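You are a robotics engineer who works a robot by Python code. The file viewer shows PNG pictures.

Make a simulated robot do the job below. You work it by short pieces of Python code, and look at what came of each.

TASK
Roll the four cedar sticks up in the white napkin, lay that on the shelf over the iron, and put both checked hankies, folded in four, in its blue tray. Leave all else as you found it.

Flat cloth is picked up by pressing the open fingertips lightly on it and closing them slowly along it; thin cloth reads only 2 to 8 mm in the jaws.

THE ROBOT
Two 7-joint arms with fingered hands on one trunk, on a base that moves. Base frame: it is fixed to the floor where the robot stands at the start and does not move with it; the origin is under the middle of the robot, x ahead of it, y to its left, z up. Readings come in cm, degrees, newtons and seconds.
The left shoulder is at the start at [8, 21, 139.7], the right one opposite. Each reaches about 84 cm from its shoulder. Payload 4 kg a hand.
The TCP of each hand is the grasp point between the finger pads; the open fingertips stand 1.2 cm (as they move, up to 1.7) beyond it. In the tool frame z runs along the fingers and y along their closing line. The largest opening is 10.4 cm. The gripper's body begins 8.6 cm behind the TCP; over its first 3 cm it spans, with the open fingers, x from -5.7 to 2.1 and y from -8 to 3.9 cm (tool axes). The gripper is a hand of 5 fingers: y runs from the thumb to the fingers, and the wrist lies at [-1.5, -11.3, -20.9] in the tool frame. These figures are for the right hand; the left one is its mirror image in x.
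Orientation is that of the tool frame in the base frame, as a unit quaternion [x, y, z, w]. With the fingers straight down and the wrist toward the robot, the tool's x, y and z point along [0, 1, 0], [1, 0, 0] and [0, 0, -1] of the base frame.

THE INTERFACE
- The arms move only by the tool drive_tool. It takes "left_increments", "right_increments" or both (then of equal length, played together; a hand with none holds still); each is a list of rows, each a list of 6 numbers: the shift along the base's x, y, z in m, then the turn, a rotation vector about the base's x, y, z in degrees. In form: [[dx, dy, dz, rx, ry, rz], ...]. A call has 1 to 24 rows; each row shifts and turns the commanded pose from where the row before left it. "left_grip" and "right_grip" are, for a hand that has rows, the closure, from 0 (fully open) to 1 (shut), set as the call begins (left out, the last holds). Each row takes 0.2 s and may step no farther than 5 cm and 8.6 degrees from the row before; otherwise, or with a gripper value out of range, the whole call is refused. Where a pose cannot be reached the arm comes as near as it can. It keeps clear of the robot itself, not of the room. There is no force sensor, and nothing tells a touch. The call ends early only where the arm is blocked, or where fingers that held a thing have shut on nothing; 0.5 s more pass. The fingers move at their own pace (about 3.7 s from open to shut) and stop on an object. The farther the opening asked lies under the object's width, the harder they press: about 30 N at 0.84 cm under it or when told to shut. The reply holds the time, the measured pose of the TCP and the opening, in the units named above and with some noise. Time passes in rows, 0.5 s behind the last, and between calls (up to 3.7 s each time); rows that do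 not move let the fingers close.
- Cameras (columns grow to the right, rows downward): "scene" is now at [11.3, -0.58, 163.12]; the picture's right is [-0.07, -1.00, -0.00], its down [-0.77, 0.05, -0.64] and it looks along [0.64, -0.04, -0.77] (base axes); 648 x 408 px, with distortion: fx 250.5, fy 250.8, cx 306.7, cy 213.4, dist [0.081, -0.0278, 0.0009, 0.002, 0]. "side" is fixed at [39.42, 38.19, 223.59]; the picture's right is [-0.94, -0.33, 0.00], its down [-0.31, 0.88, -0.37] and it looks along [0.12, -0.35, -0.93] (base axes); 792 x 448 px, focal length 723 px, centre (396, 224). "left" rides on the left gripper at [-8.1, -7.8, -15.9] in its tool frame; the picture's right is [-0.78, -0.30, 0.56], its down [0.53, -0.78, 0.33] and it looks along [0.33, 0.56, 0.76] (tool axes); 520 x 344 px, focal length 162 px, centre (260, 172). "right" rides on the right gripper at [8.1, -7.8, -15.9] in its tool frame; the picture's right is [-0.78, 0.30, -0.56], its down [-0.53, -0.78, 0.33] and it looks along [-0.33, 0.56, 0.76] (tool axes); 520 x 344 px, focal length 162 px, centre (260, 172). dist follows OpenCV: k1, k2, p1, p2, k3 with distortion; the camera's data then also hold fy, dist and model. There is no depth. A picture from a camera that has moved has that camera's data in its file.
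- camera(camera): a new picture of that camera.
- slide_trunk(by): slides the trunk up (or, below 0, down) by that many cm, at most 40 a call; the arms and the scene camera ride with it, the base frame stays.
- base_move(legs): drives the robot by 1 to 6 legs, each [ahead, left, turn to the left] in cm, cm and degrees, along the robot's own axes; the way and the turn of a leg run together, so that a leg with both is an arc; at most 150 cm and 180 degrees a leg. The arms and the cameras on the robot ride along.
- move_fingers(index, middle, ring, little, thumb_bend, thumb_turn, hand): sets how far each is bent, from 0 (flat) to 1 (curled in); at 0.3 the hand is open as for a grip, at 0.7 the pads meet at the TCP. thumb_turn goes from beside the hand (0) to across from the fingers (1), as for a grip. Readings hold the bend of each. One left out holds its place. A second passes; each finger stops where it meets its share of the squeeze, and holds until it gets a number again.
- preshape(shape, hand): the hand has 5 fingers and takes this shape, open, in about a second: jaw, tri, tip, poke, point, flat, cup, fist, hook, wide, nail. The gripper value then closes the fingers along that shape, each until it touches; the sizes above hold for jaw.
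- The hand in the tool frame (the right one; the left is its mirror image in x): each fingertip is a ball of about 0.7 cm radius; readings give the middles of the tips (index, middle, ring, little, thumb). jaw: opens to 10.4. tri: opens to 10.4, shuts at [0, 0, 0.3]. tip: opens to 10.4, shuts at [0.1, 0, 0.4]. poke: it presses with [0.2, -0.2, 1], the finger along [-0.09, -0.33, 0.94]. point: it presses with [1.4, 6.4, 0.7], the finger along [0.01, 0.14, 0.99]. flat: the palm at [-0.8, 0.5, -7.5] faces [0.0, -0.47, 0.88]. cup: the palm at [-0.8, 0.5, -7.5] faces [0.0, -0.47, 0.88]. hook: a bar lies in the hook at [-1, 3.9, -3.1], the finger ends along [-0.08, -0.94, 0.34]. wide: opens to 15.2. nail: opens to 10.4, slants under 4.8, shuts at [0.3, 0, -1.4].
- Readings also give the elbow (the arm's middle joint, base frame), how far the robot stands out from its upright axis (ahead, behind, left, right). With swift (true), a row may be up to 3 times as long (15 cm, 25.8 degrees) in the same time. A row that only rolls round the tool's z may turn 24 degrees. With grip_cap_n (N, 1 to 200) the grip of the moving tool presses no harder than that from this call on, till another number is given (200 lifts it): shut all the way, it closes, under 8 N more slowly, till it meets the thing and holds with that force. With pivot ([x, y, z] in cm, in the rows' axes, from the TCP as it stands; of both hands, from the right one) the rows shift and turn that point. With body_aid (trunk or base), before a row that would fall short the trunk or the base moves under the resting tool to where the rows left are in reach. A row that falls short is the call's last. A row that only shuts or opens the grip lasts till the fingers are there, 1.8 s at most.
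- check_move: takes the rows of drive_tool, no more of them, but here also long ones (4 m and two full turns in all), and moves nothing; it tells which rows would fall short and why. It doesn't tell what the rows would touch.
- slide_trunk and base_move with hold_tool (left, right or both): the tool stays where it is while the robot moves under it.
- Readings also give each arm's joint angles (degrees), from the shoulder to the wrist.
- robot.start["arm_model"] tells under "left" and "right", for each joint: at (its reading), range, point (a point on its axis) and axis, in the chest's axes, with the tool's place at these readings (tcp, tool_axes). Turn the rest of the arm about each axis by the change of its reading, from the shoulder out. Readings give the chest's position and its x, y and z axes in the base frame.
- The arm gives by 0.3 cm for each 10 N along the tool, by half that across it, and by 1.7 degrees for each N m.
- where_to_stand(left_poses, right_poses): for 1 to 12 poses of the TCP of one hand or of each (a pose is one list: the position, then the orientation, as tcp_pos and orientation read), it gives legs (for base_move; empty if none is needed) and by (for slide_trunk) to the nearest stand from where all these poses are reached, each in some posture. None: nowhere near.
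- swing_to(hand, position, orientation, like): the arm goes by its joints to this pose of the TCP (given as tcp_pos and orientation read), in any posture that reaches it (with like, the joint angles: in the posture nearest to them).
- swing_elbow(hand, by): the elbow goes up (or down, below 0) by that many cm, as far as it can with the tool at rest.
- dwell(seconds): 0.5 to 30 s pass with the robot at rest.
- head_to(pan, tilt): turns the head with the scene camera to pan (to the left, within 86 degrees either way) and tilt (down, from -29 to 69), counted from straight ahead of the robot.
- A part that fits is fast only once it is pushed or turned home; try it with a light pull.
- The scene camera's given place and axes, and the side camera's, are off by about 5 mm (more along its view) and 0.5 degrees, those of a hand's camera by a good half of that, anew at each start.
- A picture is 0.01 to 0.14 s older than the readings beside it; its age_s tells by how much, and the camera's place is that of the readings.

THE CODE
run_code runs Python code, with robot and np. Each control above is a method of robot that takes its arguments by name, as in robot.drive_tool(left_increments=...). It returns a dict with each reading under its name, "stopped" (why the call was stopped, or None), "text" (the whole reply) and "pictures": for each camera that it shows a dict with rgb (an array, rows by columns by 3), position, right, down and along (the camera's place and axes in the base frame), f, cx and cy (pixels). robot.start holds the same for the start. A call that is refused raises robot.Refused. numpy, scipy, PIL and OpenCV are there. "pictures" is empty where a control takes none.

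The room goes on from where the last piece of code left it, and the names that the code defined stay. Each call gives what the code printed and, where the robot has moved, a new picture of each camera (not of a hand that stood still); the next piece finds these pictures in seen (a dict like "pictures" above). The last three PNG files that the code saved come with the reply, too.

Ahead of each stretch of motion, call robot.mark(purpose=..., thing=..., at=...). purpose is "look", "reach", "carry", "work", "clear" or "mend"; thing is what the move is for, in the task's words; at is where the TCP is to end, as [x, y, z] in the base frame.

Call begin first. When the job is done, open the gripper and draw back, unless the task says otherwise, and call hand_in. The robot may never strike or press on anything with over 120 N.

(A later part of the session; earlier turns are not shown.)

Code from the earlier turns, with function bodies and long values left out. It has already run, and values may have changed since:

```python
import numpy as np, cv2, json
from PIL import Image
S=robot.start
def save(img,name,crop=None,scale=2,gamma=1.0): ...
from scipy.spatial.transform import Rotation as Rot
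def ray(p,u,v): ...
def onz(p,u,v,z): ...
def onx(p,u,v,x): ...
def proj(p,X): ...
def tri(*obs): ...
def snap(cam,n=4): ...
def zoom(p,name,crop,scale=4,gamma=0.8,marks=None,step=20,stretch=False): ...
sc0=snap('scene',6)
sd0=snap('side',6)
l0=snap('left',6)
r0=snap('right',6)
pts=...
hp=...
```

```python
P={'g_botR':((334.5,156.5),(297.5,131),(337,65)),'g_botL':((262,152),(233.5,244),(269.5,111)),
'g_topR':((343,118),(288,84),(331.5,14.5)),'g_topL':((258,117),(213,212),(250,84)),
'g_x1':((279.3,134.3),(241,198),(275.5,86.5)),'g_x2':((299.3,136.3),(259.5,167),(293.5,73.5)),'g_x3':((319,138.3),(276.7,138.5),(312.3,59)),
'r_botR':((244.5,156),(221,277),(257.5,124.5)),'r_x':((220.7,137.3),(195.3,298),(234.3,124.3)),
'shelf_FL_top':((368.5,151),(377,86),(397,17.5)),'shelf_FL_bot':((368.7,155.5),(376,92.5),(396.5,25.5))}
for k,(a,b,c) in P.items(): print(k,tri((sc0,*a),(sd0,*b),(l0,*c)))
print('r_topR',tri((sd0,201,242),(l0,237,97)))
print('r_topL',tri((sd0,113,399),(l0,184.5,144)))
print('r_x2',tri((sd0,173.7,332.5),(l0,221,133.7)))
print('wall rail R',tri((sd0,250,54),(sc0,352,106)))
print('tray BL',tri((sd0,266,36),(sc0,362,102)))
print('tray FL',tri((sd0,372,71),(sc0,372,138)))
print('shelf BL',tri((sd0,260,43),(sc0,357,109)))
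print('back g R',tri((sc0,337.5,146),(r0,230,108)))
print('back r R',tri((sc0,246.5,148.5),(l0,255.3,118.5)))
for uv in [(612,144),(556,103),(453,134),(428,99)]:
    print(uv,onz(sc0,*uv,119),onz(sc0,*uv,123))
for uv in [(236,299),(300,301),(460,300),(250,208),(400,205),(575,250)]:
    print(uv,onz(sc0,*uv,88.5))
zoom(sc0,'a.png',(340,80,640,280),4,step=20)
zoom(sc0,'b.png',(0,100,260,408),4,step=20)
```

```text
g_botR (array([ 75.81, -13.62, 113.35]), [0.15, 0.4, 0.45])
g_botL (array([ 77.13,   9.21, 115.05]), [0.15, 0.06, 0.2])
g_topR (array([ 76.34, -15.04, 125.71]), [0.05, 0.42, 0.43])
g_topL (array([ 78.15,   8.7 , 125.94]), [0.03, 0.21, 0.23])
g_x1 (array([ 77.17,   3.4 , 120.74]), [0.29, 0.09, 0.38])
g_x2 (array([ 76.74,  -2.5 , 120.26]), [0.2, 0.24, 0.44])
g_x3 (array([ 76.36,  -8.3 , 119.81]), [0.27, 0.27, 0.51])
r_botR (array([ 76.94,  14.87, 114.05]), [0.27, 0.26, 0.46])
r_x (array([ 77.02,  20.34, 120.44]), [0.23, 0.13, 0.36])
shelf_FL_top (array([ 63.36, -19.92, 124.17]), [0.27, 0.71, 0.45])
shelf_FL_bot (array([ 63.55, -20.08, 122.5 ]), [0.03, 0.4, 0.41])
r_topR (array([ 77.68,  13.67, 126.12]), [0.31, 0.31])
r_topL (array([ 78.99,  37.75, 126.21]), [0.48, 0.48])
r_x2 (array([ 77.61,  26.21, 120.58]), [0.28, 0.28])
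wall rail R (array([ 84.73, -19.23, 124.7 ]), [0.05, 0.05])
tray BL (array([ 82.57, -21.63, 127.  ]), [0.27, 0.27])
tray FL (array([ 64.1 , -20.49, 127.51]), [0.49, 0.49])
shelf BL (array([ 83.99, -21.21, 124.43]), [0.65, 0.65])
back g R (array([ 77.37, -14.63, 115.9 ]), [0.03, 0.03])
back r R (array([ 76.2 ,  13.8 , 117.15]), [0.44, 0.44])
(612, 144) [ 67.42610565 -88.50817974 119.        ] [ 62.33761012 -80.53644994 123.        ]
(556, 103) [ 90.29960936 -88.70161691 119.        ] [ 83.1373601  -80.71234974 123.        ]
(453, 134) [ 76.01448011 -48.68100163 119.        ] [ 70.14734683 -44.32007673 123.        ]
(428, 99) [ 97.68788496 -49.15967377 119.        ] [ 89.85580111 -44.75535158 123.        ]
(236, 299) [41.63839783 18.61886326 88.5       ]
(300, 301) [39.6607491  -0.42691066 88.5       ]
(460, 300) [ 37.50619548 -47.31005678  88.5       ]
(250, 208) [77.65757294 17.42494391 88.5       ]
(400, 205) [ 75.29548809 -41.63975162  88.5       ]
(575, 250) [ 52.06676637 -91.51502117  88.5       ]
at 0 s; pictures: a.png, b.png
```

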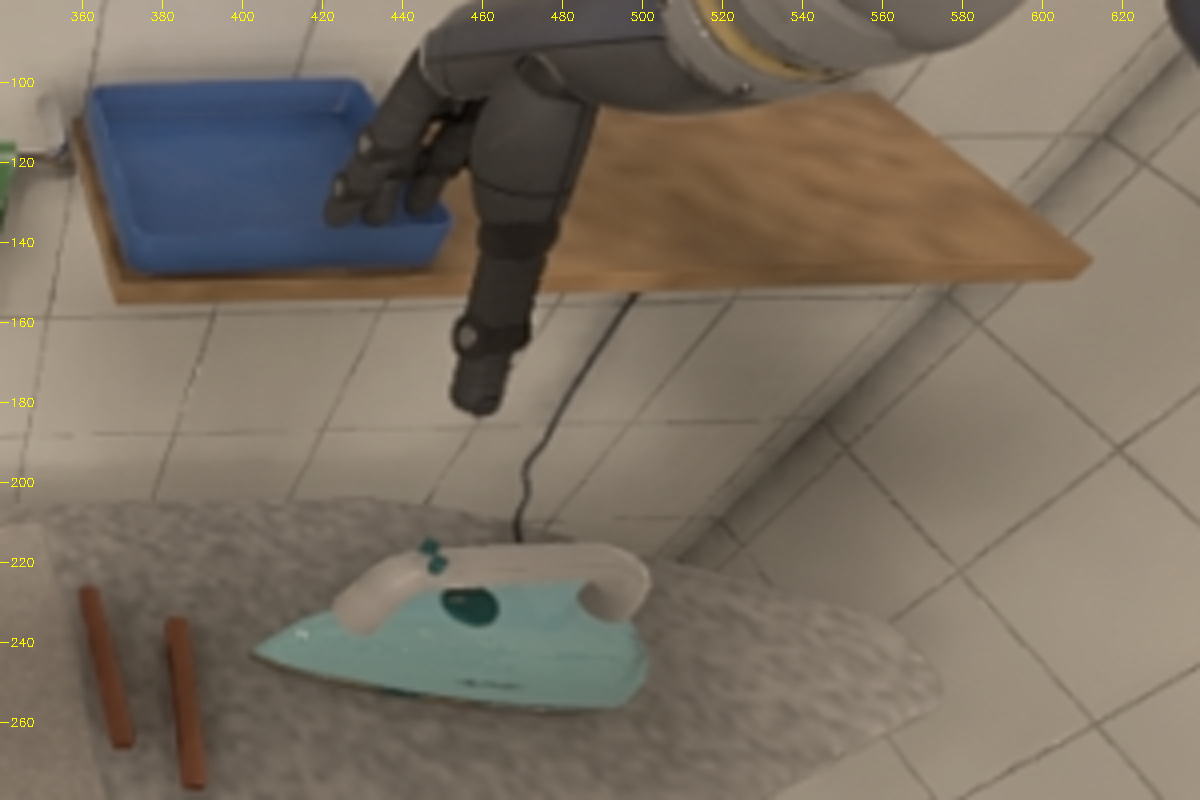

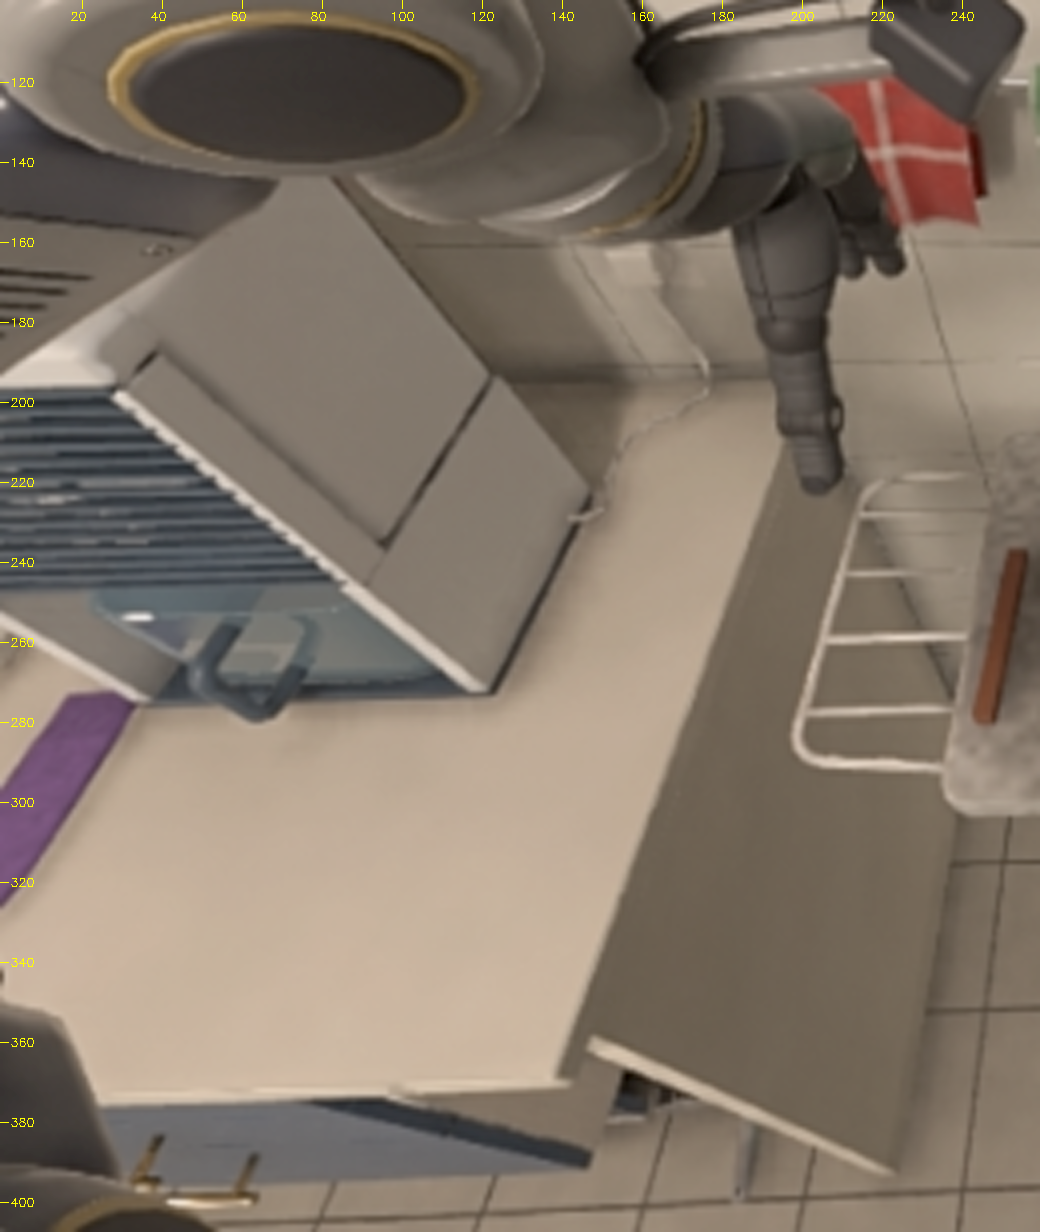

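```python
print('feet',tri((sc0,300,357),(sd0,433,384.5),(l0,374,227)),tri((sc0,412,356),(sd0,498.5,208),(l0,485,186)))
print('feet z0',onz(sc0,300,360,0),onz(sc0,412,359,0))
print('counter corner',tri((sc0,141,370),(l0,287,303)))
print('panel top front',tri((sc0,147,360),(l0,285,293)))
print('panel bottom front',onz(sc0,223,393,0))
print('right wall floor',onz(sc0,457,305,0),onz(sc0,507,405,0))
print('base front',tri((sc0,286,391),(l0,377,261)),tri((sc0,328,391),(l0,418,247)))
for uv in [(122,272),(148,222),(35,275)]: print('machine foot',onz(sc0,*uv,90))
zoom(l0,'a.png',(100,150,520,344),3)
zoom(r0,'b.png',(0,140,360,344),3)
```

```text
feet (array([41.38,  1.23,  6.07]), [0.42, 0.63, 1.04]) (array([ 39.03, -60.47,   4.3 ]), [0.69, 0.76, 1.13])
feet z0 [40.65989441  1.35755908  0.        ] [ 37.78802491 -61.08628028   0.        ]
counter corner (array([26.02, 40.48, 87.43]), [0.13, 0.13])
panel top front (array([28.67, 41.17, 85.09]), [0.28, 0.28])
panel bottom front [29.11423724 41.93456617  0.        ]
right wall floor [ 65.57557677 -99.40892738   0.        ] [ 1.63078755e+01 -1.00973399e+02  2.84217094e-14]
base front (array([24.99,  9.49, 24.18]), [1.62, 1.62]) (array([ 24.45, -11.21,  17.88]), [0.03, 0.03])
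machine foot [52.47031059 54.06481117 90.        ]
machine foot [71.97162178 52.91059607 90.        ]
machine foot [53.51910616 79.21798457 90.        ]
at 0 s; pictures: a.png, b.png
```

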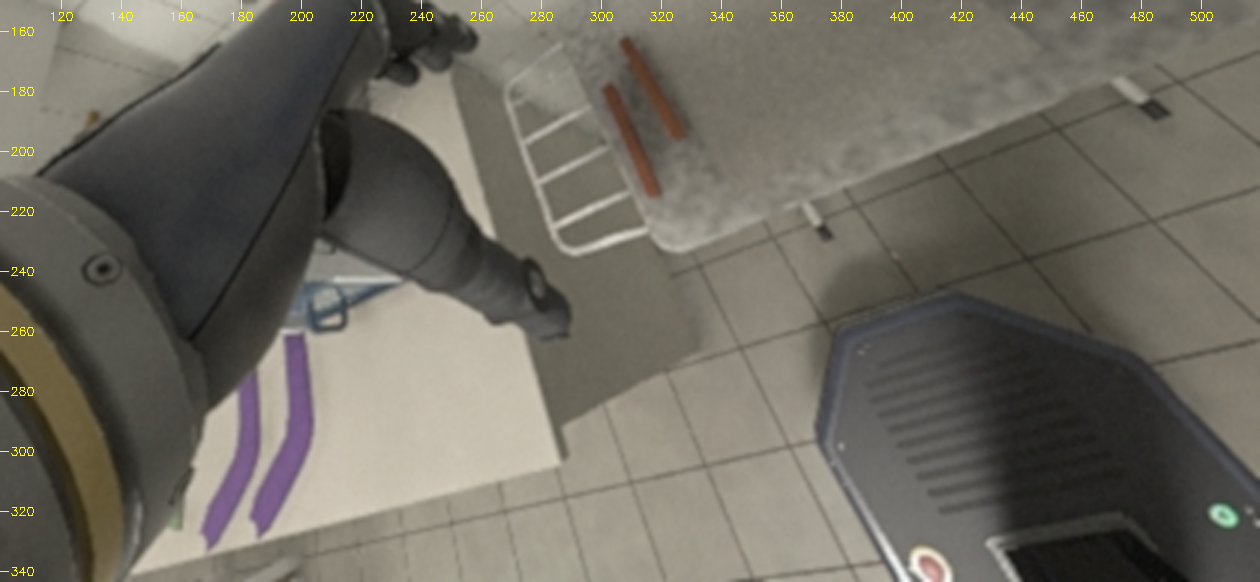

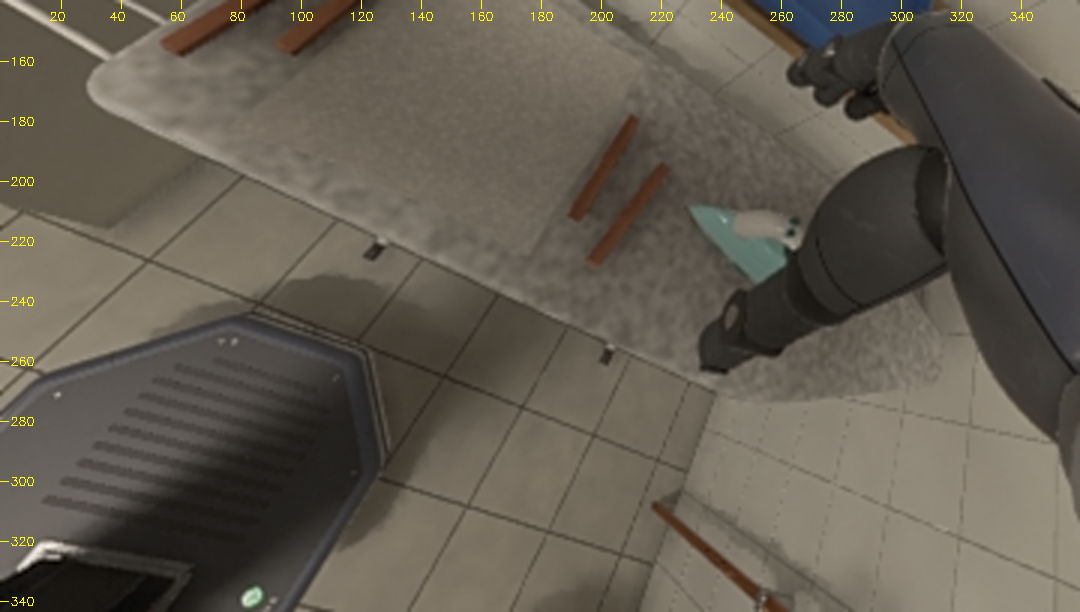

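```python
from scipy.optimize import least_squares
from scipy.interpolate import PchipInterpolator
from scipy.spatial.transform import Slerp
R0=Rot.from_matrix(np.array([[0,1,0],[1,0,0],[0,0,-1.]]).T)
def ori(yaw=0,pitch=0,roll=0):
    # pitch>0: fingers point forward (wrist back and down); roll about base x ; yaw about base z
    return Rot.from_euler('z',yaw,degrees=True)*Rot.from_euler('x',roll,degrees=True)*Rot.from_euler('y',-pitch,degrees=True)*R0
AM=S['arm_model']
def fk(h,q):
    m=AM[h]; Rm=np.eye(3); t=np.zeros(3); pts=[]
    for i in range(7):
        p=np.array(m['point'][i]); a=np.array(m['axis'][i]); a=a/np.linalg.norm(a)
        pts.append(Rm@p+t)
        Ri=Rot.from_rotvec(a*np.radians(q[i]-m['at'][i])).as_matrix()
        t=t+Rm@(p-Ri@p); Rm=Rm@Ri
    return Rm@np.array(m['tcp'])+t, Rot.from_matrix(Rm@np.array(m['tool_axes']).T), np.array(pts)
def ik(h,pos,R,chest,q0,head=0):
    Rc=Rot.from_euler('z',head,degrees=True)
    p=Rc.inv().apply(np.array(pos)-np.array(chest)); Rt=Rc.inv()*R
    rg=np.array(AM[h]['range'])
    def f(q):
        a,b,_=fk(h,q)
        return np.r_[a-p,(b*Rt.inv()).as_rotvec()*30,(q-np.array(q0))*0.002]
    r=least_squares(f,np.clip(q0,rg[:,0]+3.1,rg[:,1]-3.1),bounds=(rg[:,0]+3,rg[:,1]-3))
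    pts=Rc.apply(fk(h,r.x)[2])+np.array(chest)
    return r.x.round(0),round(float(np.linalg.norm(r.fun[:6])),2),pts[3].round(0),pts[5].round(0)
last=S
CMD={}
def sync(r=None,hands=('left','right')):
    r=r or last
    for h in hands: CMD[h]=[np.array(r[h+'_tcp_pos'],float),Rot.from_quat(r[h+'_orientation'])]
sync()
LOG=[]
def show(r,hands=('left','right')):
    print('t',r['time'],'stopped',r['stopped'])
    for h in hands:
        e=np.array(r[h+'_tcp_pos'])-CMD[h][0]; er=(Rot.from_quat(r[h+'_orientation'])*CMD[h][1].inv()).as_rotvec(degrees=True)
        print(h,r[h+'_tcp_pos'],'err',e.round(2),er.round(1),'w',r[h+'_gripper_width'],'bend',r[h+'_bend'])
        print('   tips',r[h+'_fingertips'],'q',r[h+'_joint angles'],'elb',r[h+'_elbow'])
def path(h,wps,n,ease=True):
    # wps: list of (pos,R or None); n rows in all or a list of rows per segment
    P=[CMD[h][0]];Q=[CMD[h][1]]
    for p,R in wps:
        P.append(np.array(p,float) if p is not None else P[-1]); Q.append(R if R is not None else Q[-1])
    P=np.array(P)
    if np.ndim(n)==0:
        d=np.array([max(np.linalg.norm(P[i+1]-P[i])/4.5,np.degrees((Q[i+1]*Q[i].inv()).magnitude())/8,1e-3) for i in range(len(P)-1)])
        T=np.r_[0,np.cumsum(d)]/d.sum(); s=np.arange(1,n+1)/n
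        if ease: s=0.6*s+0.4*(3*s**2-2*s**3)
    else:
        T=np.r_[0,np.cumsum(n)]/sum(n); s=np.arange(1,sum(n)+1)/sum(n)
    T[-1]=1; s=np.clip(s,0,1)
    ps=PchipInterpolator(T,P)(s) if len(P)>2 else P[0]+np.outer(s,P[1]-P[0])
    rs=Slerp(T,Rot.concatenate(Q))(s)
    return [(ps[i],rs[i]) for i in range(len(s))]
def rows(h,poses):
    p,R=CMD[h]; out=[]
    for p2,R2 in poses:
        out.append([float(x) for x in np.r_[(np.array(p2)-p)/100,(R2*R.inv()).as_rotvec(degrees=True)]]); p,R=np.array(p2),R2
    return out
def run(left=None,right=None,lg=None,rg=None,cap=None,quiet=False,check=False,**kw):
    global last
    a=dict(kw); hs=[]
    for h,ps,g in (('left',left,lg),('right',right,rg)):
        if ps is not None:
            a[h+'_increments']=rows(h,ps); hs.append(h)
            rr=np.array(a[h+'_increments'])
            if check: print(h,'rows',len(rr),'max step',(np.linalg.norm(rr[:,:3],axis=1).max()*100).round(2),np.linalg.norm(rr[:,3:],axis=1).max().round(2))
            if g is not None and not check: a[h+'_grip']=float(g)
    if check:
        r=robot.check_move(**a); print(r['text']); return r
    if cap is not None: a['grip_cap_n']=cap
    r=robot.drive_tool(**a); last=r; LOG.append(r)
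    for h,ps in (('left',left),('right',right)):
        if ps is not None: CMD[h]=[np.array(ps[-1][0],float),ps[-1][1]]
    if r['stopped'] or not quiet: show(r,hs)
    if r['stopped']: print(r['text'])
    return r
def hold(h,n=1): return [tuple(CMD[h])]*n
def G(w): return float(np.clip(1-w/10.4,0,1))
for chest in ([9.3,-6,129],[9.3,-6,124]):
    print(chest)
    for h,p,R in [('left',(57.3,12.5,90),ori(-93)),('right',(55.3,-27,90),ori(85)),('left',(53.5,-6.6,90),ori(0)),('right',(53.5,-6.6,91),ori(0)),
        ('left',(44,4.5,90),ori(-15)),('right',(44,-17.5,90),ori(15)),('left',(73,4.5,90),ori(-15)),('right',(73,-17.5,90),ori(15)),('left',(78,7,126),ori(-3,10,-20)),('right',(77,-13,126),ori(-3,10,20))]:
        print(h,p,ik(h,p,R,chest,AM[h]['at']))
```

```text
[9.3, -6, 129]
left (57.3, 12.5, 90) (array([ 48.,  50., -72.,  70.,  83., -83., -80.]), 0.0, array([ 31.,  33., 109.]), array([ 59.,  24., 111.]))
right (55.3, -27, 90) (array([  46.,   99., -144.,   92., -161.,  -22., -135.]), 7.62, array([ 37., -49., 135.]), array([ 50., -37., 111.]))
left (53.5, -6.6, 90) (array([  17.,   61., -105.,   96.,   22.,  -80.,   93.]), 0.0, array([ 42.,  25., 115.]), array([ 42.,  -5., 111.]))
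right (53.5, -6.6, 91) (array([  21.,   58., -102.,   99., -161.,   82.,  -93.]), 0.0, array([ 40., -38., 113.]), array([ 42.,  -8., 112.]))
left (44, 4.5, 90) (array([  52.,   66., -131.,  123.,    8.,  -66.,   85.]), 0.0, array([ 33.,  38., 118.]), array([ 33.,   9., 111.]))
right (44, -17.5, 90) (array([  37.,   85., -134.,  122., -161.,   60.,  -77.]), 2.32, array([ 40., -46., 128.]), array([ 35., -21., 112.]))
left (73, 4.5, 90) (array([ 26.,  64., -89.,  62.,  47., -46.,  32.]), 0.0, array([ 40.,  29., 116.]), array([ 62.,   9., 111.]))
right (73, -17.5, 90) (array([  27.,   61.,  -85.,   63., -135.,   48., -152.]), 0.0, array([ 39., -41., 114.]), array([ 62., -22., 111.]))
left (78, 7, 126) (array([ 29.,  91., -59.,  64.,  67., -69.,  37.]), 0.0, array([ 42.,  31., 128.]), array([ 64.,  16., 143.]))
right (77, -13, 126) (array([  23.,   94.,  -65.,   68., -120.,   71., -125.]), 0.0, array([ 44., -40., 130.]), array([ 62., -20., 143.]))
[9.3, -6, 124]
left (57.3, 12.5, 90) (array([ 48.,  54., -68.,  75.,  85., -88., -74.]), 0.0, array([ 32.,  34., 106.]), array([ 59.,  24., 111.]))
right (55.3, -27, 90) (array([  45.,  109., -144.,   95., -161.,  -29., -129.]), 6.55, array([ 36., -48., 135.]), array([ 51., -38., 111.]))
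left (53.5, -6.6, 90) (array([  17.,   67., -101.,  102.,   28.,  -85.,   92.]), 0.0, array([ 43.,  25., 113.]), array([ 42.,  -5., 111.]))
right (53.5, -6.6, 91) (array([  20.,   63.,  -96.,  104., -155.,   88.,  -94.]), 0.0, array([ 41., -38., 111.]), array([ 42.,  -8., 112.]))
left (44, 4.5, 90) (array([  52.,   70., -122.,  130.,   17.,  -71.,   81.]), 0.0, array([ 33.,  39., 115.]), array([ 33.,   9., 111.]))
right (44, -17.5, 90) (array([  46.,   84., -128.,  130., -161.,   64.,  -85.]), 0.3, array([ 37., -50., 122.]), array([ 34., -22., 111.]))
left (73, 4.5, 90) (array([ 27.,  68., -86.,  67.,  50., -52.,  32.]), 0.0, array([ 41.,  30., 113.]), array([ 62.,   9., 111.]))
right (73, -17.5, 90) (array([  29.,   66.,  -83.,   68., -132.,   54., -151.]), 0.0, array([ 40., -42., 112.]), array([ 62., -22., 111.]))
left (78, 7, 126) (array([ 27.,  97., -56.,  59.,  70., -73.,  35.]), 0.0, array([ 43.,  30., 127.]), array([ 64.,  16., 143.]))
right (77, -13, 126) (array([  21.,  100.,  -63.,   63., -116.,   74., -128.]), 0.0, array([ 44., -39., 128.]), array([ 62., -20., 143.]))
at 0 s; pictures: none, as the robot has not moved
```

```python
def ikall(h,pos,R,chest,head=0,branch=1):
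    # analytic-ish scan over the elbow's swivel; returns solutions in the present wrist branch
    Rc=Rot.from_euler('z',head,degrees=True)
    p=Rc.inv().apply(np.array(pos)-np.array(chest)); Rt=Rc.inv()*R
    rg=np.array(AM[h]['range']); out=[]
    q=np.array(AM[h]['at'],float)
    for q3 in (-30,-50,-70,-90,-110,-130):
        def f(x):
            qq=np.r_[x[:2],q3,x[2:]]; a,b,_=fk(h,qq)
            return np.r_[a-p,(b*Rt.inv()).as_rotvec()*30]
        r=least_squares(f,np.r_[q[:2],q[3:]]); q=np.r_[r.x[:2],q3,r.x[2:]]
        m=min((q-rg[:,0]).min(),(rg[:,1]-q).min())
        if np.linalg.norm(r.fun)<0.1: out.append((q3,int(m),q.round(0).astype(int).tolist(),(Rc.apply(fk(h,q)[2][3])+chest).round(0).astype(int).tolist()))
    return out
chest=np.array([3.3,-7,123])
for h,p,R in [('left',(57.3,12.5,90),ori(-93)),('left',(55.3,-27,90),ori(-95)),('right',(53.5,-6.6,91),ori(0)),
        ('right',(44,-17.5,90),ori(15)),('right',(73,-17.5,90),ori(15)),('right',(60,-17.5,100),ori(15))]:
    print(h,p)
    for s in ikall(h,p,R,chest): print('   ',s)
```

```text
left (57.3, 12.5, 90)
    (-30, 13, [26, 51, -30, 57, 61, -102, -85], [30, 24, 103])
    (-50, 20, [33, 56, -50, 57, 77, -94, -82], [30, 29, 105])
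    (-70, 30, [39, 64, -70, 57, 94, -85, -81], [31, 32, 109])
    (-90, 40, [41, 74, -90, 57, 114, -75, -84], [32, 34, 115])
    (-110, 27, [39, 85, -110, 57, 136, -66, -90], [33, 34, 121])
    (-130, 2, [33, 94, -130, 57, 161, -60, -101], [35, 32, 127])
left (55.3, -27, 90)
    (-30, 28, [-25, 64, -30, 31, 58, -71, -61], [35, 4, 108])
    (-50, 28, [-21, 67, -50, 31, 76, -67, -58], [37, 6, 110])
    (-70, 28, [-18, 72, -70, 31, 95, -61, -58], [38, 7, 113])
    (-90, 28, [-17, 77, -90, 31, 115, -56, -60], [40, 7, 116])
    (-110, 26, [-18, 83, -110, 30, 138, -52, -64], [40, 7, 120])
    (-130, 1, [-21, 87, -130, 30, 162, -49, -70], [40, 5, 123])
right (53.5, -6.6, 91)
    (-30, -24, [-10, 30, -30, 92, -189, 90, -141], [24, -27, 96])
    (-50, -15, [3, 36, -50, 92, -180, 91, -132], [27, -30, 98])
    (-70, -3, [13, 47, -70, 92, -167, 89, -119], [32, -35, 102])
    (-90, 13, [17, 65, -90, 93, -151, 82, -102], [37, -38, 111])
    (-110, 29, [13, 86, -110, 93, -134, 69, -85], [40, -36, 122])
    (-130, 17, [3, 104, -130, 93, -122, 53, -71], [40, -31, 131])
right (44, -17.5, 90)
    (-30, -15, [14, 2, -30, 121, -179, 86, -179], [10, -29, 93])
    (-50, -14, [34, 3, -50, 121, -179, 86, -177], [10, -29, 93])
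    (-70, -13, [52, 6, -70, 121, -177, 86, -175], [11, -31, 93])
    (-90, -28, [86, -20, -90, 121, -190, 84, -200], [8, -18, 95])
    (-110, -18, [98, -6, -110, 121, -183, 86, -185], [9, -25, 93])
    (-130, -17, [116, -3, -130, 121, -181, 86, -182], [10, -27, 93])
right (73, -17.5, 90)
    (-30, -6, [5, 55, -30, 48, -157, 62, -178], [35, -31, 105])
    (-50, 1, [12, 60, -50, 48, -144, 58, -171], [36, -35, 107])
    (-70, 8, [16, 67, -70, 48, -130, 53, -164], [37, -37, 111])
    (-90, 14, [18, 75, -90, 48, -114, 45, -158], [38, -39, 116])
    (-110, 17, [16, 84, -110, 48, -97, 37, -154], [39, -38, 121])
    (-130, 16, [12, 92, -130, 48, -76, 28, -155], [40, -36, 125])
right (60, -17.5, 100)
    (-30, 2, [12, 45, -30, 92, -161, 93, -170], [30, -33, 101])
    (-50, 13, [24, 53, -50, 92, -149, 88, -159], [31, -39, 104])
    (-70, 25, [33, 66, -70, 92, -135, 78, -147], [33, -44, 110])
    (-90, 37, [37, 85, -90, 92, -120, 63, -134], [34, -47, 121])
    (-110, 19, [33, 105, -110, 92, -106, 44, -124], [34, -45, 132])
    (-130, 4, [24, 120, -130, 92, -94, 28, -119], [33, -40, 139])
at 0 s; pictures: none, as the robot has not moved
```

```python
for base in ([3,-7,-17],[3,-7,-10],[0,-7,-17]):
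    o=-np.array(base,float)
    print('---',base)
    for yaw in (15,):
        wp=[(np.array(p)+o,ori(yaw)) for p in [(43.5,-17.5,97),(43.5,-17.5,90),(50,-17.5,97),(56,-17.5,93),(73.5,-17.5,96),(73.5,-17.5,90),(55,-17.5,105),(44,-17.5,91)]]
        run(right=wp,check=True)
```

```text
--- [3, -7, -17]
right rows 8 max step 27.72 15.0
every row is in reach
right fingertips at the last pose, as now bent (base frame): [[46.3, -8.4, 107.8], [46.8, -10.0, 107.7], [47.3, -11.6, 108.1], [47.5, -13.1, 110.0], [35.1, -12.0, 107.8]]
--- [3, -7, -10]
right rows 8 max step 34.0 15.0
every row is in reach
right fingertips at the last pose, as now bent (base frame): [[46.3, -8.4, 100.8], [46.8, -10.0, 100.7], [47.3, -11.6, 101.1], [47.5, -13.1, 103.0], [35.1, -12.0, 100.8]]
--- [0, -7, -17]
right rows 8 max step 27.58 15.0
every row is in reach
right fingertips at the last pose, as now bent (base frame): [[49.3, -8.4, 107.8], [49.8, -10.0, 107.7], [50.3, -11.6, 108.1], [50.5, -13.1, 110.0], [38.1, -12.0, 107.8]]
at 0 s; pictures: scene, side
```

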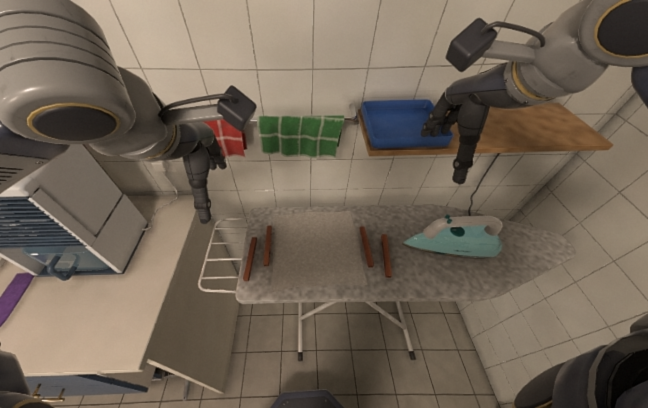

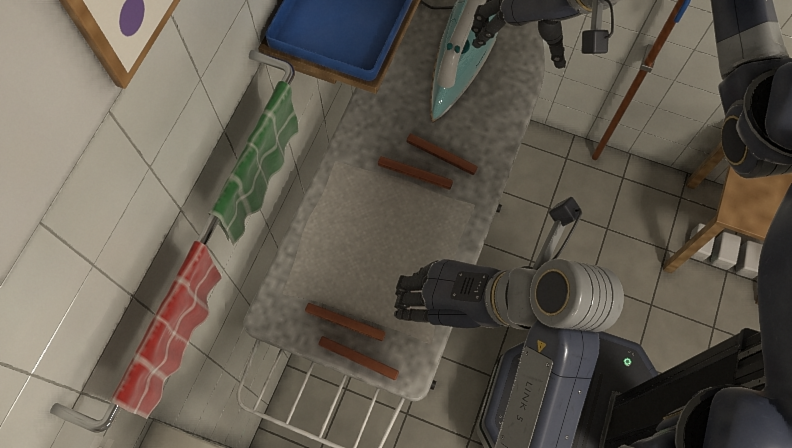

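```python
robot.mark(purpose='reach',thing='left pair of cedar sticks',at=[57.3,12.5,97])
r=robot.base_move(legs=[[3,-7,0]]); print(r['stopped'],r['robot x, y, heading'])
r=robot.slide_trunk(by=-14); last=r; sync(); show(r); print(r['chest position'])
ps=path('left',[((55,12,108),ori(-70)),((57.3,12.5,97),ori(-93.5))],16)
run(left=ps,check=True)
```

```text
None [2.92, -7.09, -0.2]
t 4.6 stopped None
left [43.77, 5.62, 120.95] err [0. 0. 0.] [0. 0. 0.] w 10.37 bend [0.3, 0.3, 0.3, 0.3, 0.3, 0.97]
   tips [[-0.62, 5.8, 0.35], [1.08, 5.93, 0.36], [2.81, 6.05, -0.02], [4.27, 5.73, -1.89], [-0.05, -5.95, 0.19]] q [40.8, 99.3, -53.5, 118.1, 78.4, -108.9, 71.3] elb [32.6, 34.6, 129.6]
right [46.14, -30.93, 124.24] err [0. 0. 0.] [0. 0. 0.] w 10.37 bend [0.3, 0.3, 0.3, 0.3, 0.3, 0.97]
   tips [[0.56, 5.79, 0.3], [-1.12, 5.85, 0.42], [-2.76, 5.94, -0.03], [-4.3, 5.69, -1.94], [0.01, -5.87, 0.24]] q [58.3, 94.8, -44.8, 110.5, -99.3, 107.2, -133.6] elb [25.4, -54.4, 127.0]
[3.21, -7.06, 125.85]
left rows 16 max step 2.72 6.98
every row is in reach
left fingertips at the last pose, as now bent (base frame): [[56.3, 6.7, 96.6], [58.0, 6.5, 96.5], [59.6, 6.3, 96.9], [61.2, 6.5, 98.8], [57.6, 18.4, 96.7]]
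at 5 s; pictures: scene, right, left, side
```

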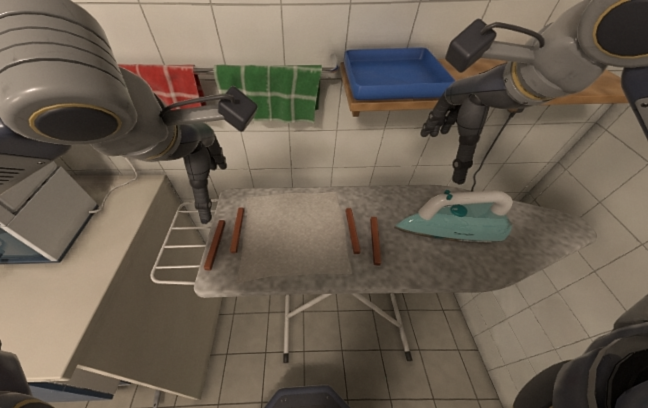

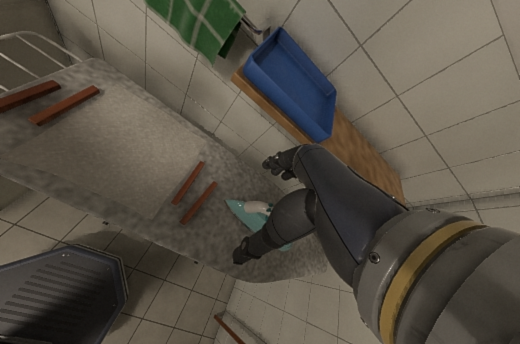

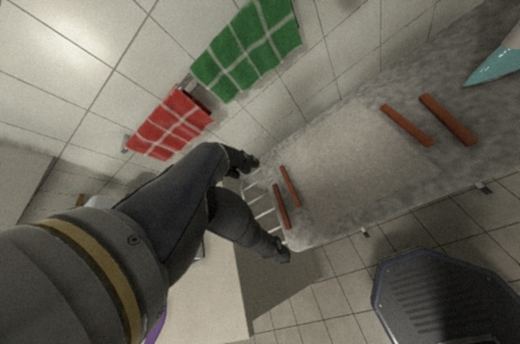

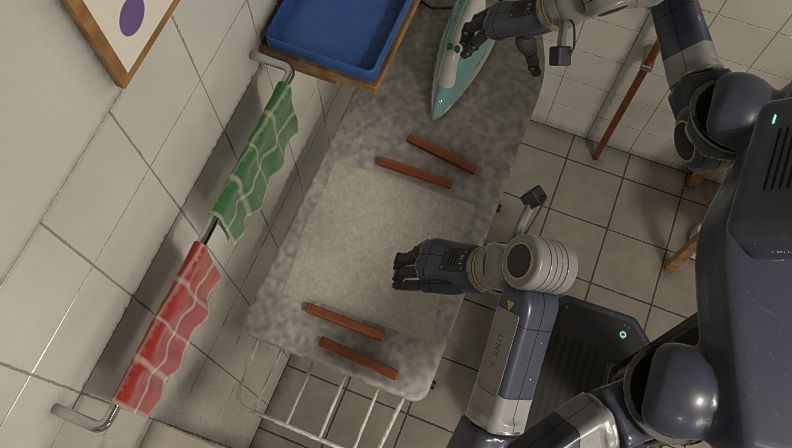

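```python
sc1=snap('scene',5); sd1=snap('side',5); l1=snap('left',5); r1=snap('right',5)
r=run(left=path('left',[((55,12,108),ori(-70)),((57.3,12.5,96),ori(-93.5))],16),lg=G(9.6))
l2=snap('left',5); sd2=snap('side',3); sc2=snap('scene',3); r2=snap('right',3)
zoom(sd1,'a.png',(230,100,530,420),4,stretch=True)
zoom(l2,'b.png',(160,40,460,300),4,stretch=True)
zoom(sc1,'c.png',(190,175,410,305),6,stretch=True,step=10)
```

```text
t 8.4 stopped None
left [57.18, 12.54, 95.85] err [-0.12  0.04 -0.15] [-0.1  0.1  0.1] w 9.61 bend [0.33, 0.33, 0.33, 0.33, 0.32, 0.98]
   tips [[-0.65, 5.5, 0.41], [1.05, 5.56, 0.45], [2.62, 5.54, 0.0], [4.38, 5.48, -1.78], [-0.02, -5.54, 0.24]] q [39.9, 65.9, -67.4, 60.3, 94.3, -88.3, -78.0] elb [30.7, 32.7, 112.8]
at 8 s; pictures: scene, left, side, a.png, b.png, c.png
```

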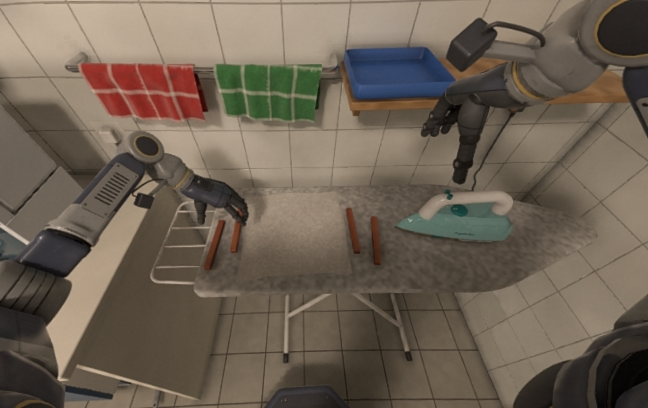

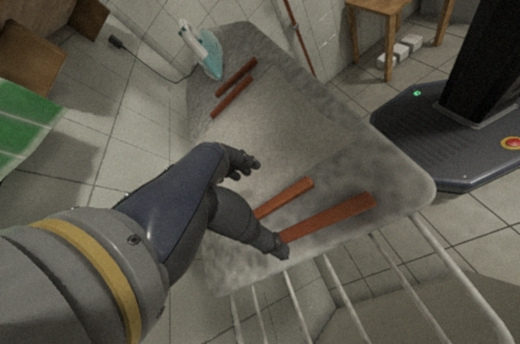

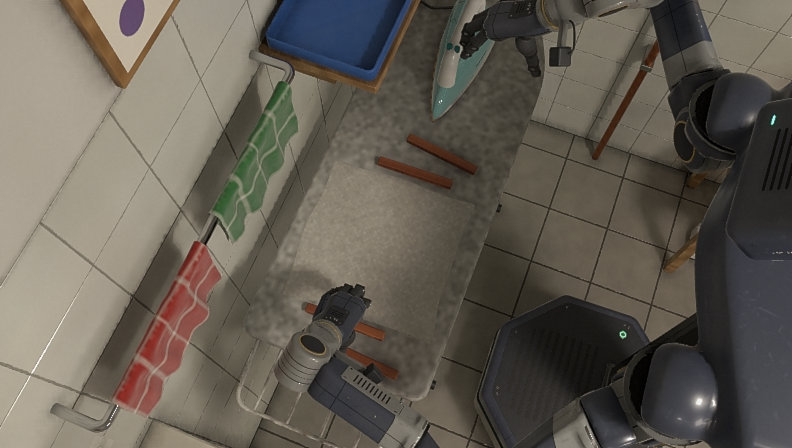

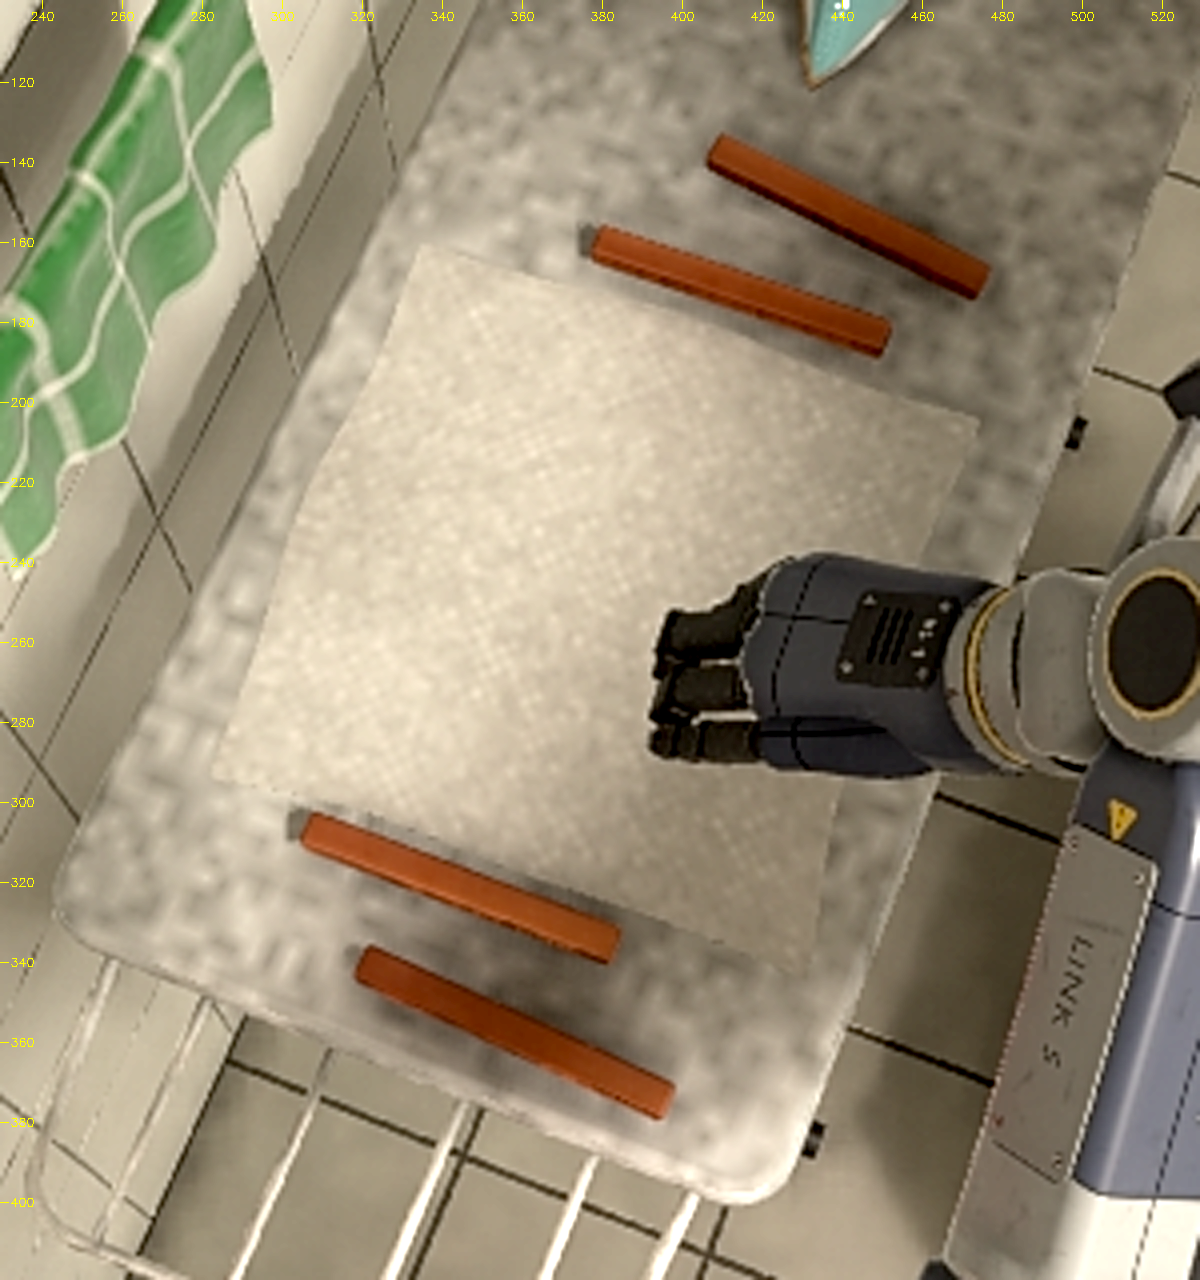

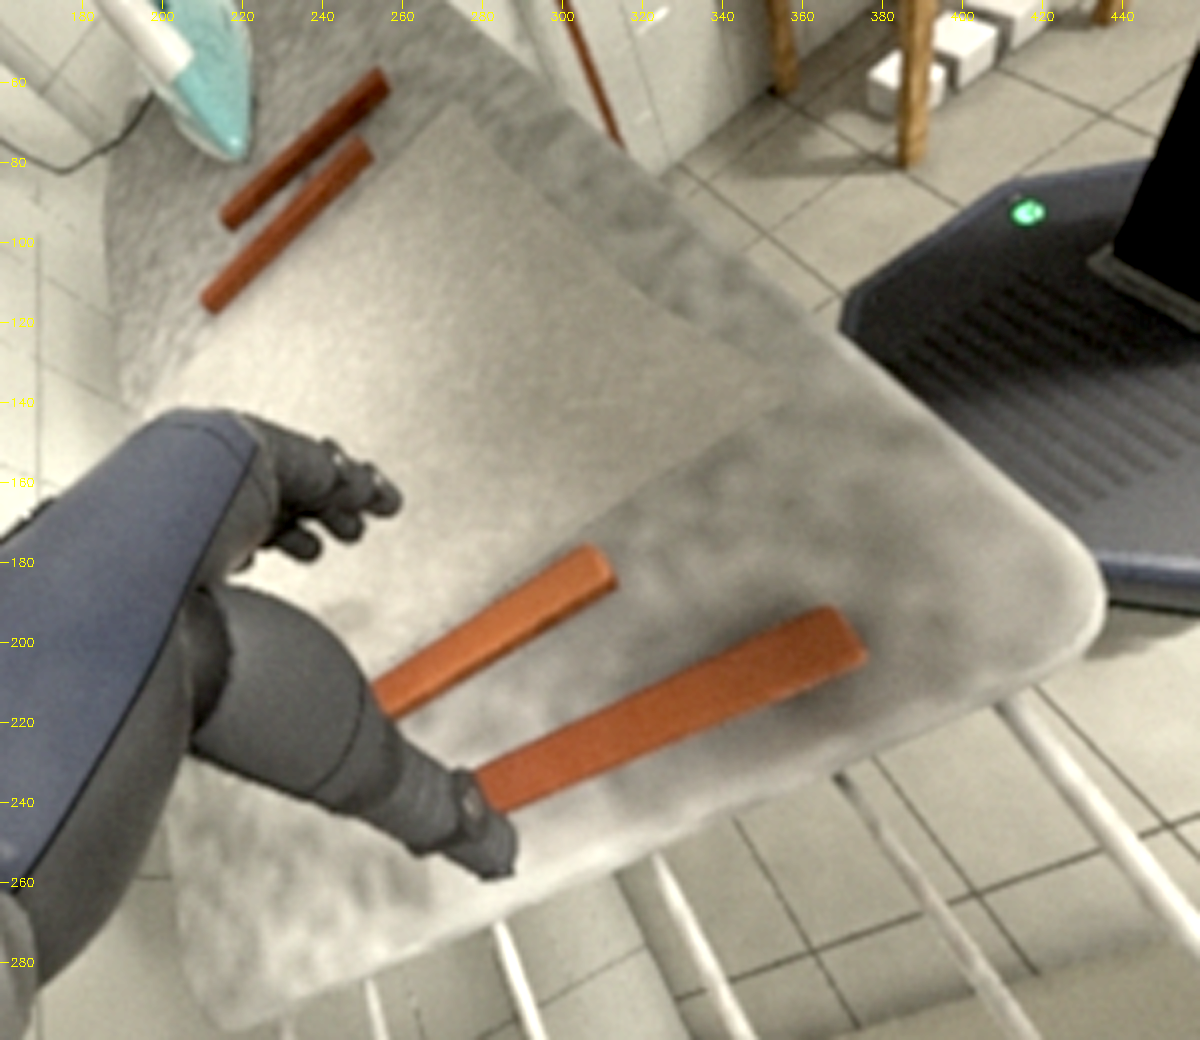

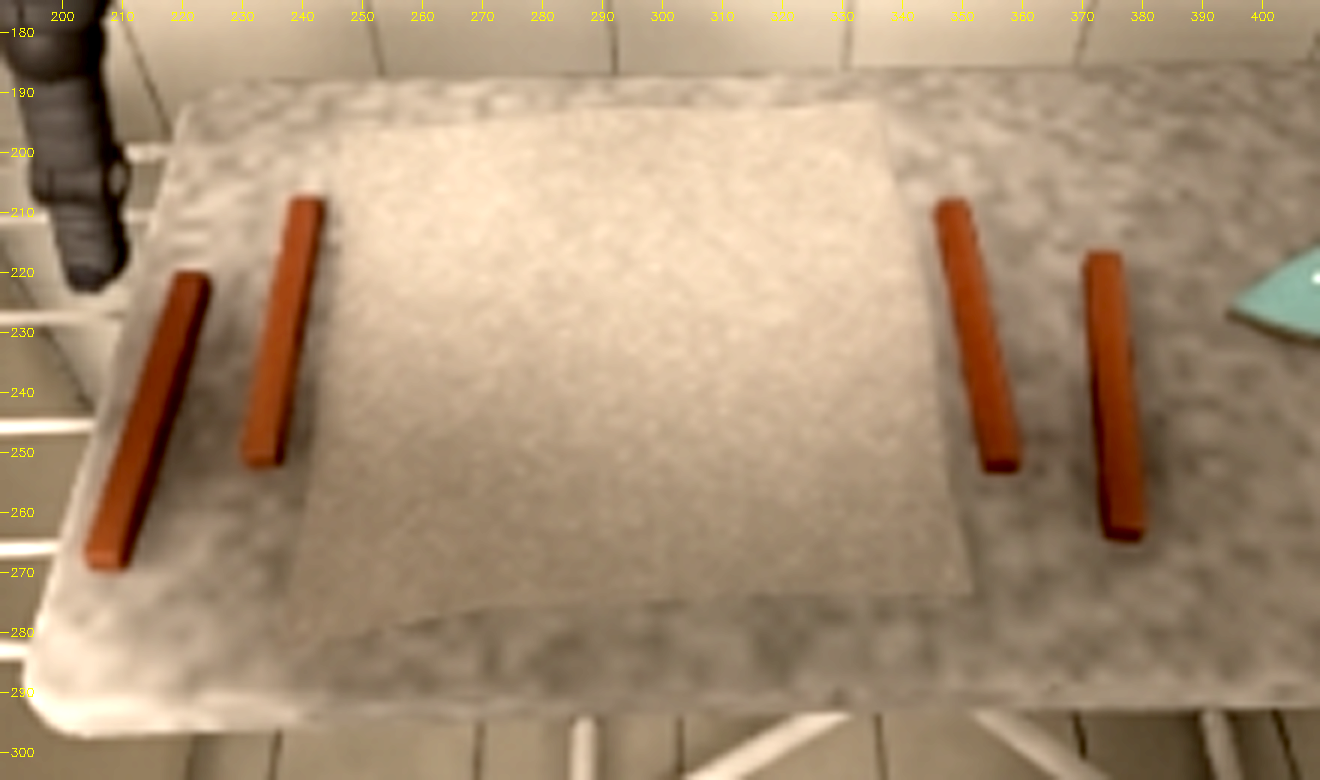

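```python
def adj(p,d):
    q=dict(p); B=np.array([p['right'],p['down'],p['along']]).T
    U,_,Vt=np.linalg.svd(B); B=U@Vt
    B2=B@Rot.from_rotvec(np.radians(d[3:6])).as_matrix()
    q['position']=np.array(p['position'])+B@d[:3]; q['right'],q['down'],q['along']=B2.T
    return q
def box(c,ang,L,W,H,z0):
    a=np.radians(ang);u=np.array([np.cos(a),np.sin(a),0]);v=np.array([-np.sin(a),np.cos(a),0])
    return np.array([np.r_[c,z0]+u*i*L/2+v*j*W/2+np.array([0,0,k*H]) for i in(-1,1) for j in(-1,1) for k in(0,1)])
def hull_sd(P,X):
    h=cv2.convexHull(P.astype(np.float32),returnPoints=False)[:,0]; H=P[h]; c=H.mean(0)
    e=np.roll(H,-1,0)-H; n=np.stack([e[:,1],-e[:,0]],1); n/=np.linalg.norm(n,axis=1)[:,None]+1e-9
    n*=np.sign(((H-c)*n).sum(1))[:,None]
    return ((X[:,None,:]-H[None])*n[None]).sum(2).max(1)
def edges(p,B):
    P=proj(p,B); im=p['rgb'].astype(np.float32); Hh,Ww=im.shape[:2]
    x0,y0=np.maximum(P.min(0)-8,0).astype(int); x1,y1=np.minimum(P.max(0)+8,[Ww,Hh]).astype(int)
    if x1-x0<5 or y1-y0<5: return np.zeros((0,2))
    a=im[y0:y1,x0:x1]; s=4
    a=cv2.resize(a,None,fx=s,fy=s,interpolation=cv2.INTER_CUBIC)
    red=a[...,0]-a[...,1]; g=(a[...,1]+a[...,2])/2
    core=red>0.5*(np.percentile(red,97)+np.median(red))
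    k=np.ones((9,9),np.uint8); inn=cv2.erode(core.astype(np.uint8),np.ones((5,5),np.uint8))>0; dil=cv2.dilate(core.astype(np.uint8),np.ones((17,17),np.uint8))>0
    def nb(m): return cv2.GaussianBlur(g*m,(0,0),10)/(cv2.GaussianBlur(m.astype(np.float32),(0,0),10)+1e-6)
    gi,go=nb(inn),nb(~dil)
    m=((g<(gi+go)/2)&dil)|inn
    cs,_=cv2.findContours(m.astype(np.uint8),cv2.RETR_EXTERNAL,cv2.CHAIN_APPROX_NONE)
    if not cs: return np.zeros((0,2))
    X=np.concatenate([c[:,0] for c in cs]); ok=(go-gi)[X[:,1],X[:,0]]>18
    X=X[ok][::3]; X=(X+.5)/s-.5+[x0,y0]
    X=X[(X[:,0]>1)&(X[:,1]>1)&(X[:,0]<Ww-2)&(X[:,1]<Hh-2)]
    return X[np.abs(hull_sd(P,X))<3.0] if len(X) else X
views=[('scene',sc0),('side',sd0),('left',l0),('right',r0),('scene',sc1),('side',sd1),('left',l1),('right',r1),('left',l2),('right',r2)]
cams=['scene','side','left','right']
x0=np.r_[55,15.3,-5.1,59.7,9.75,-1.9,57.3,-24,-.5,53.4,-29.85,-9.5,15.7,1.6,1.1,88.6,np.zeros(24),np.zeros(4)]
def boxes(x): return [box(x[3*i:3*i+2],x[3*i+2],*x[12:16]) for i in range(4)]
def cd(x,c): i=cams.index(c); return x[16+6*i:22+6*i]
x=x0.copy()
for it in range(2):
    E=[[edges(adj(p,cd(x,c)),B) for B in boxes(x)] for c,p in views]
    def res(x):
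        out=[]
        for (c,p),e in zip(views,E):
            q=adj(p,cd(x,c))
            for B,X in zip(boxes(x),e):
                if len(X): out.append((hull_sd(proj(q,B),X)-x[40+cams.index(c)])*0.6)
        for c in cams:
            s=1 if c in('scene','side') else .55
            out.append(cd(x,c)/(np.array([.4,.4,.6,.4,.4,.4])*s)*0.5)
        out.append(x[40:44]/0.1*0.5)
        return np.concatenate(out)
    f=least_squares(res,x,loss='soft_l1',f_scale=0.3); x=f.x
    print(x[:16].round(2),np.median(np.abs(f.fun))/0.6,[[len(X) for X in e] for e in E])
for c in cams: print(c,cd(x,c).round(2))
print(x[40:])
CAL={c:cd(x,c).copy() for c in cams}; XS=x.copy()
zoom(adj(l2,CAL['left']),'a.png',(180,40,400,260),5,marks=np.concatenate(boxes(x)))
```

```text
[ 55.02  15.78  -5.25  59.78  10.16  -1.57  57.34 -23.76  -1.17  53.48
 -29.64 -10.08  15.65   1.65   1.07  88.39] 0.209929128488342 [[103, 87, 103, 110], [162, 121, 133, 91], [100, 85, 116, 156], [121, 60, 83, 98], [125, 97, 134, 132], [199, 172, 199, 124], [131, 98, 157, 184], [83, 106, 120, 112], [28, 64, 176, 131], [46, 112, 119, 112]]
[ 55.    15.81  -5.13  59.79  10.19  -1.55  57.36 -23.75  -1.16  53.48
 -29.65 -10.05  15.65   1.63   1.1   88.29] 0.22137708111677187 [[103, 87, 103, 111], [162, 133, 137, 136], [100, 85, 116, 155], [120, 60, 83, 98], [125, 96, 134, 132], [199, 183, 222, 195], [131, 98, 157, 183], [83, 106, 120, 112], [212, 163, 155, 152], [46, 111, 119, 112]]
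scene [ 0.03  0.41 -0.09  0.21 -0.29 -0.21]
side [-0.17  0.67  0.56 -0.05 -0.01  0.05]
left [-0.16  0.14 -0.06  0.16  0.02  0.35]
right [-0.01  0.01 -0.43  0.05 -0.13  0.33]
[0.40518664 0.42210907 0.38633407 0.35873218]
at 8 s; pictures: a.png
```

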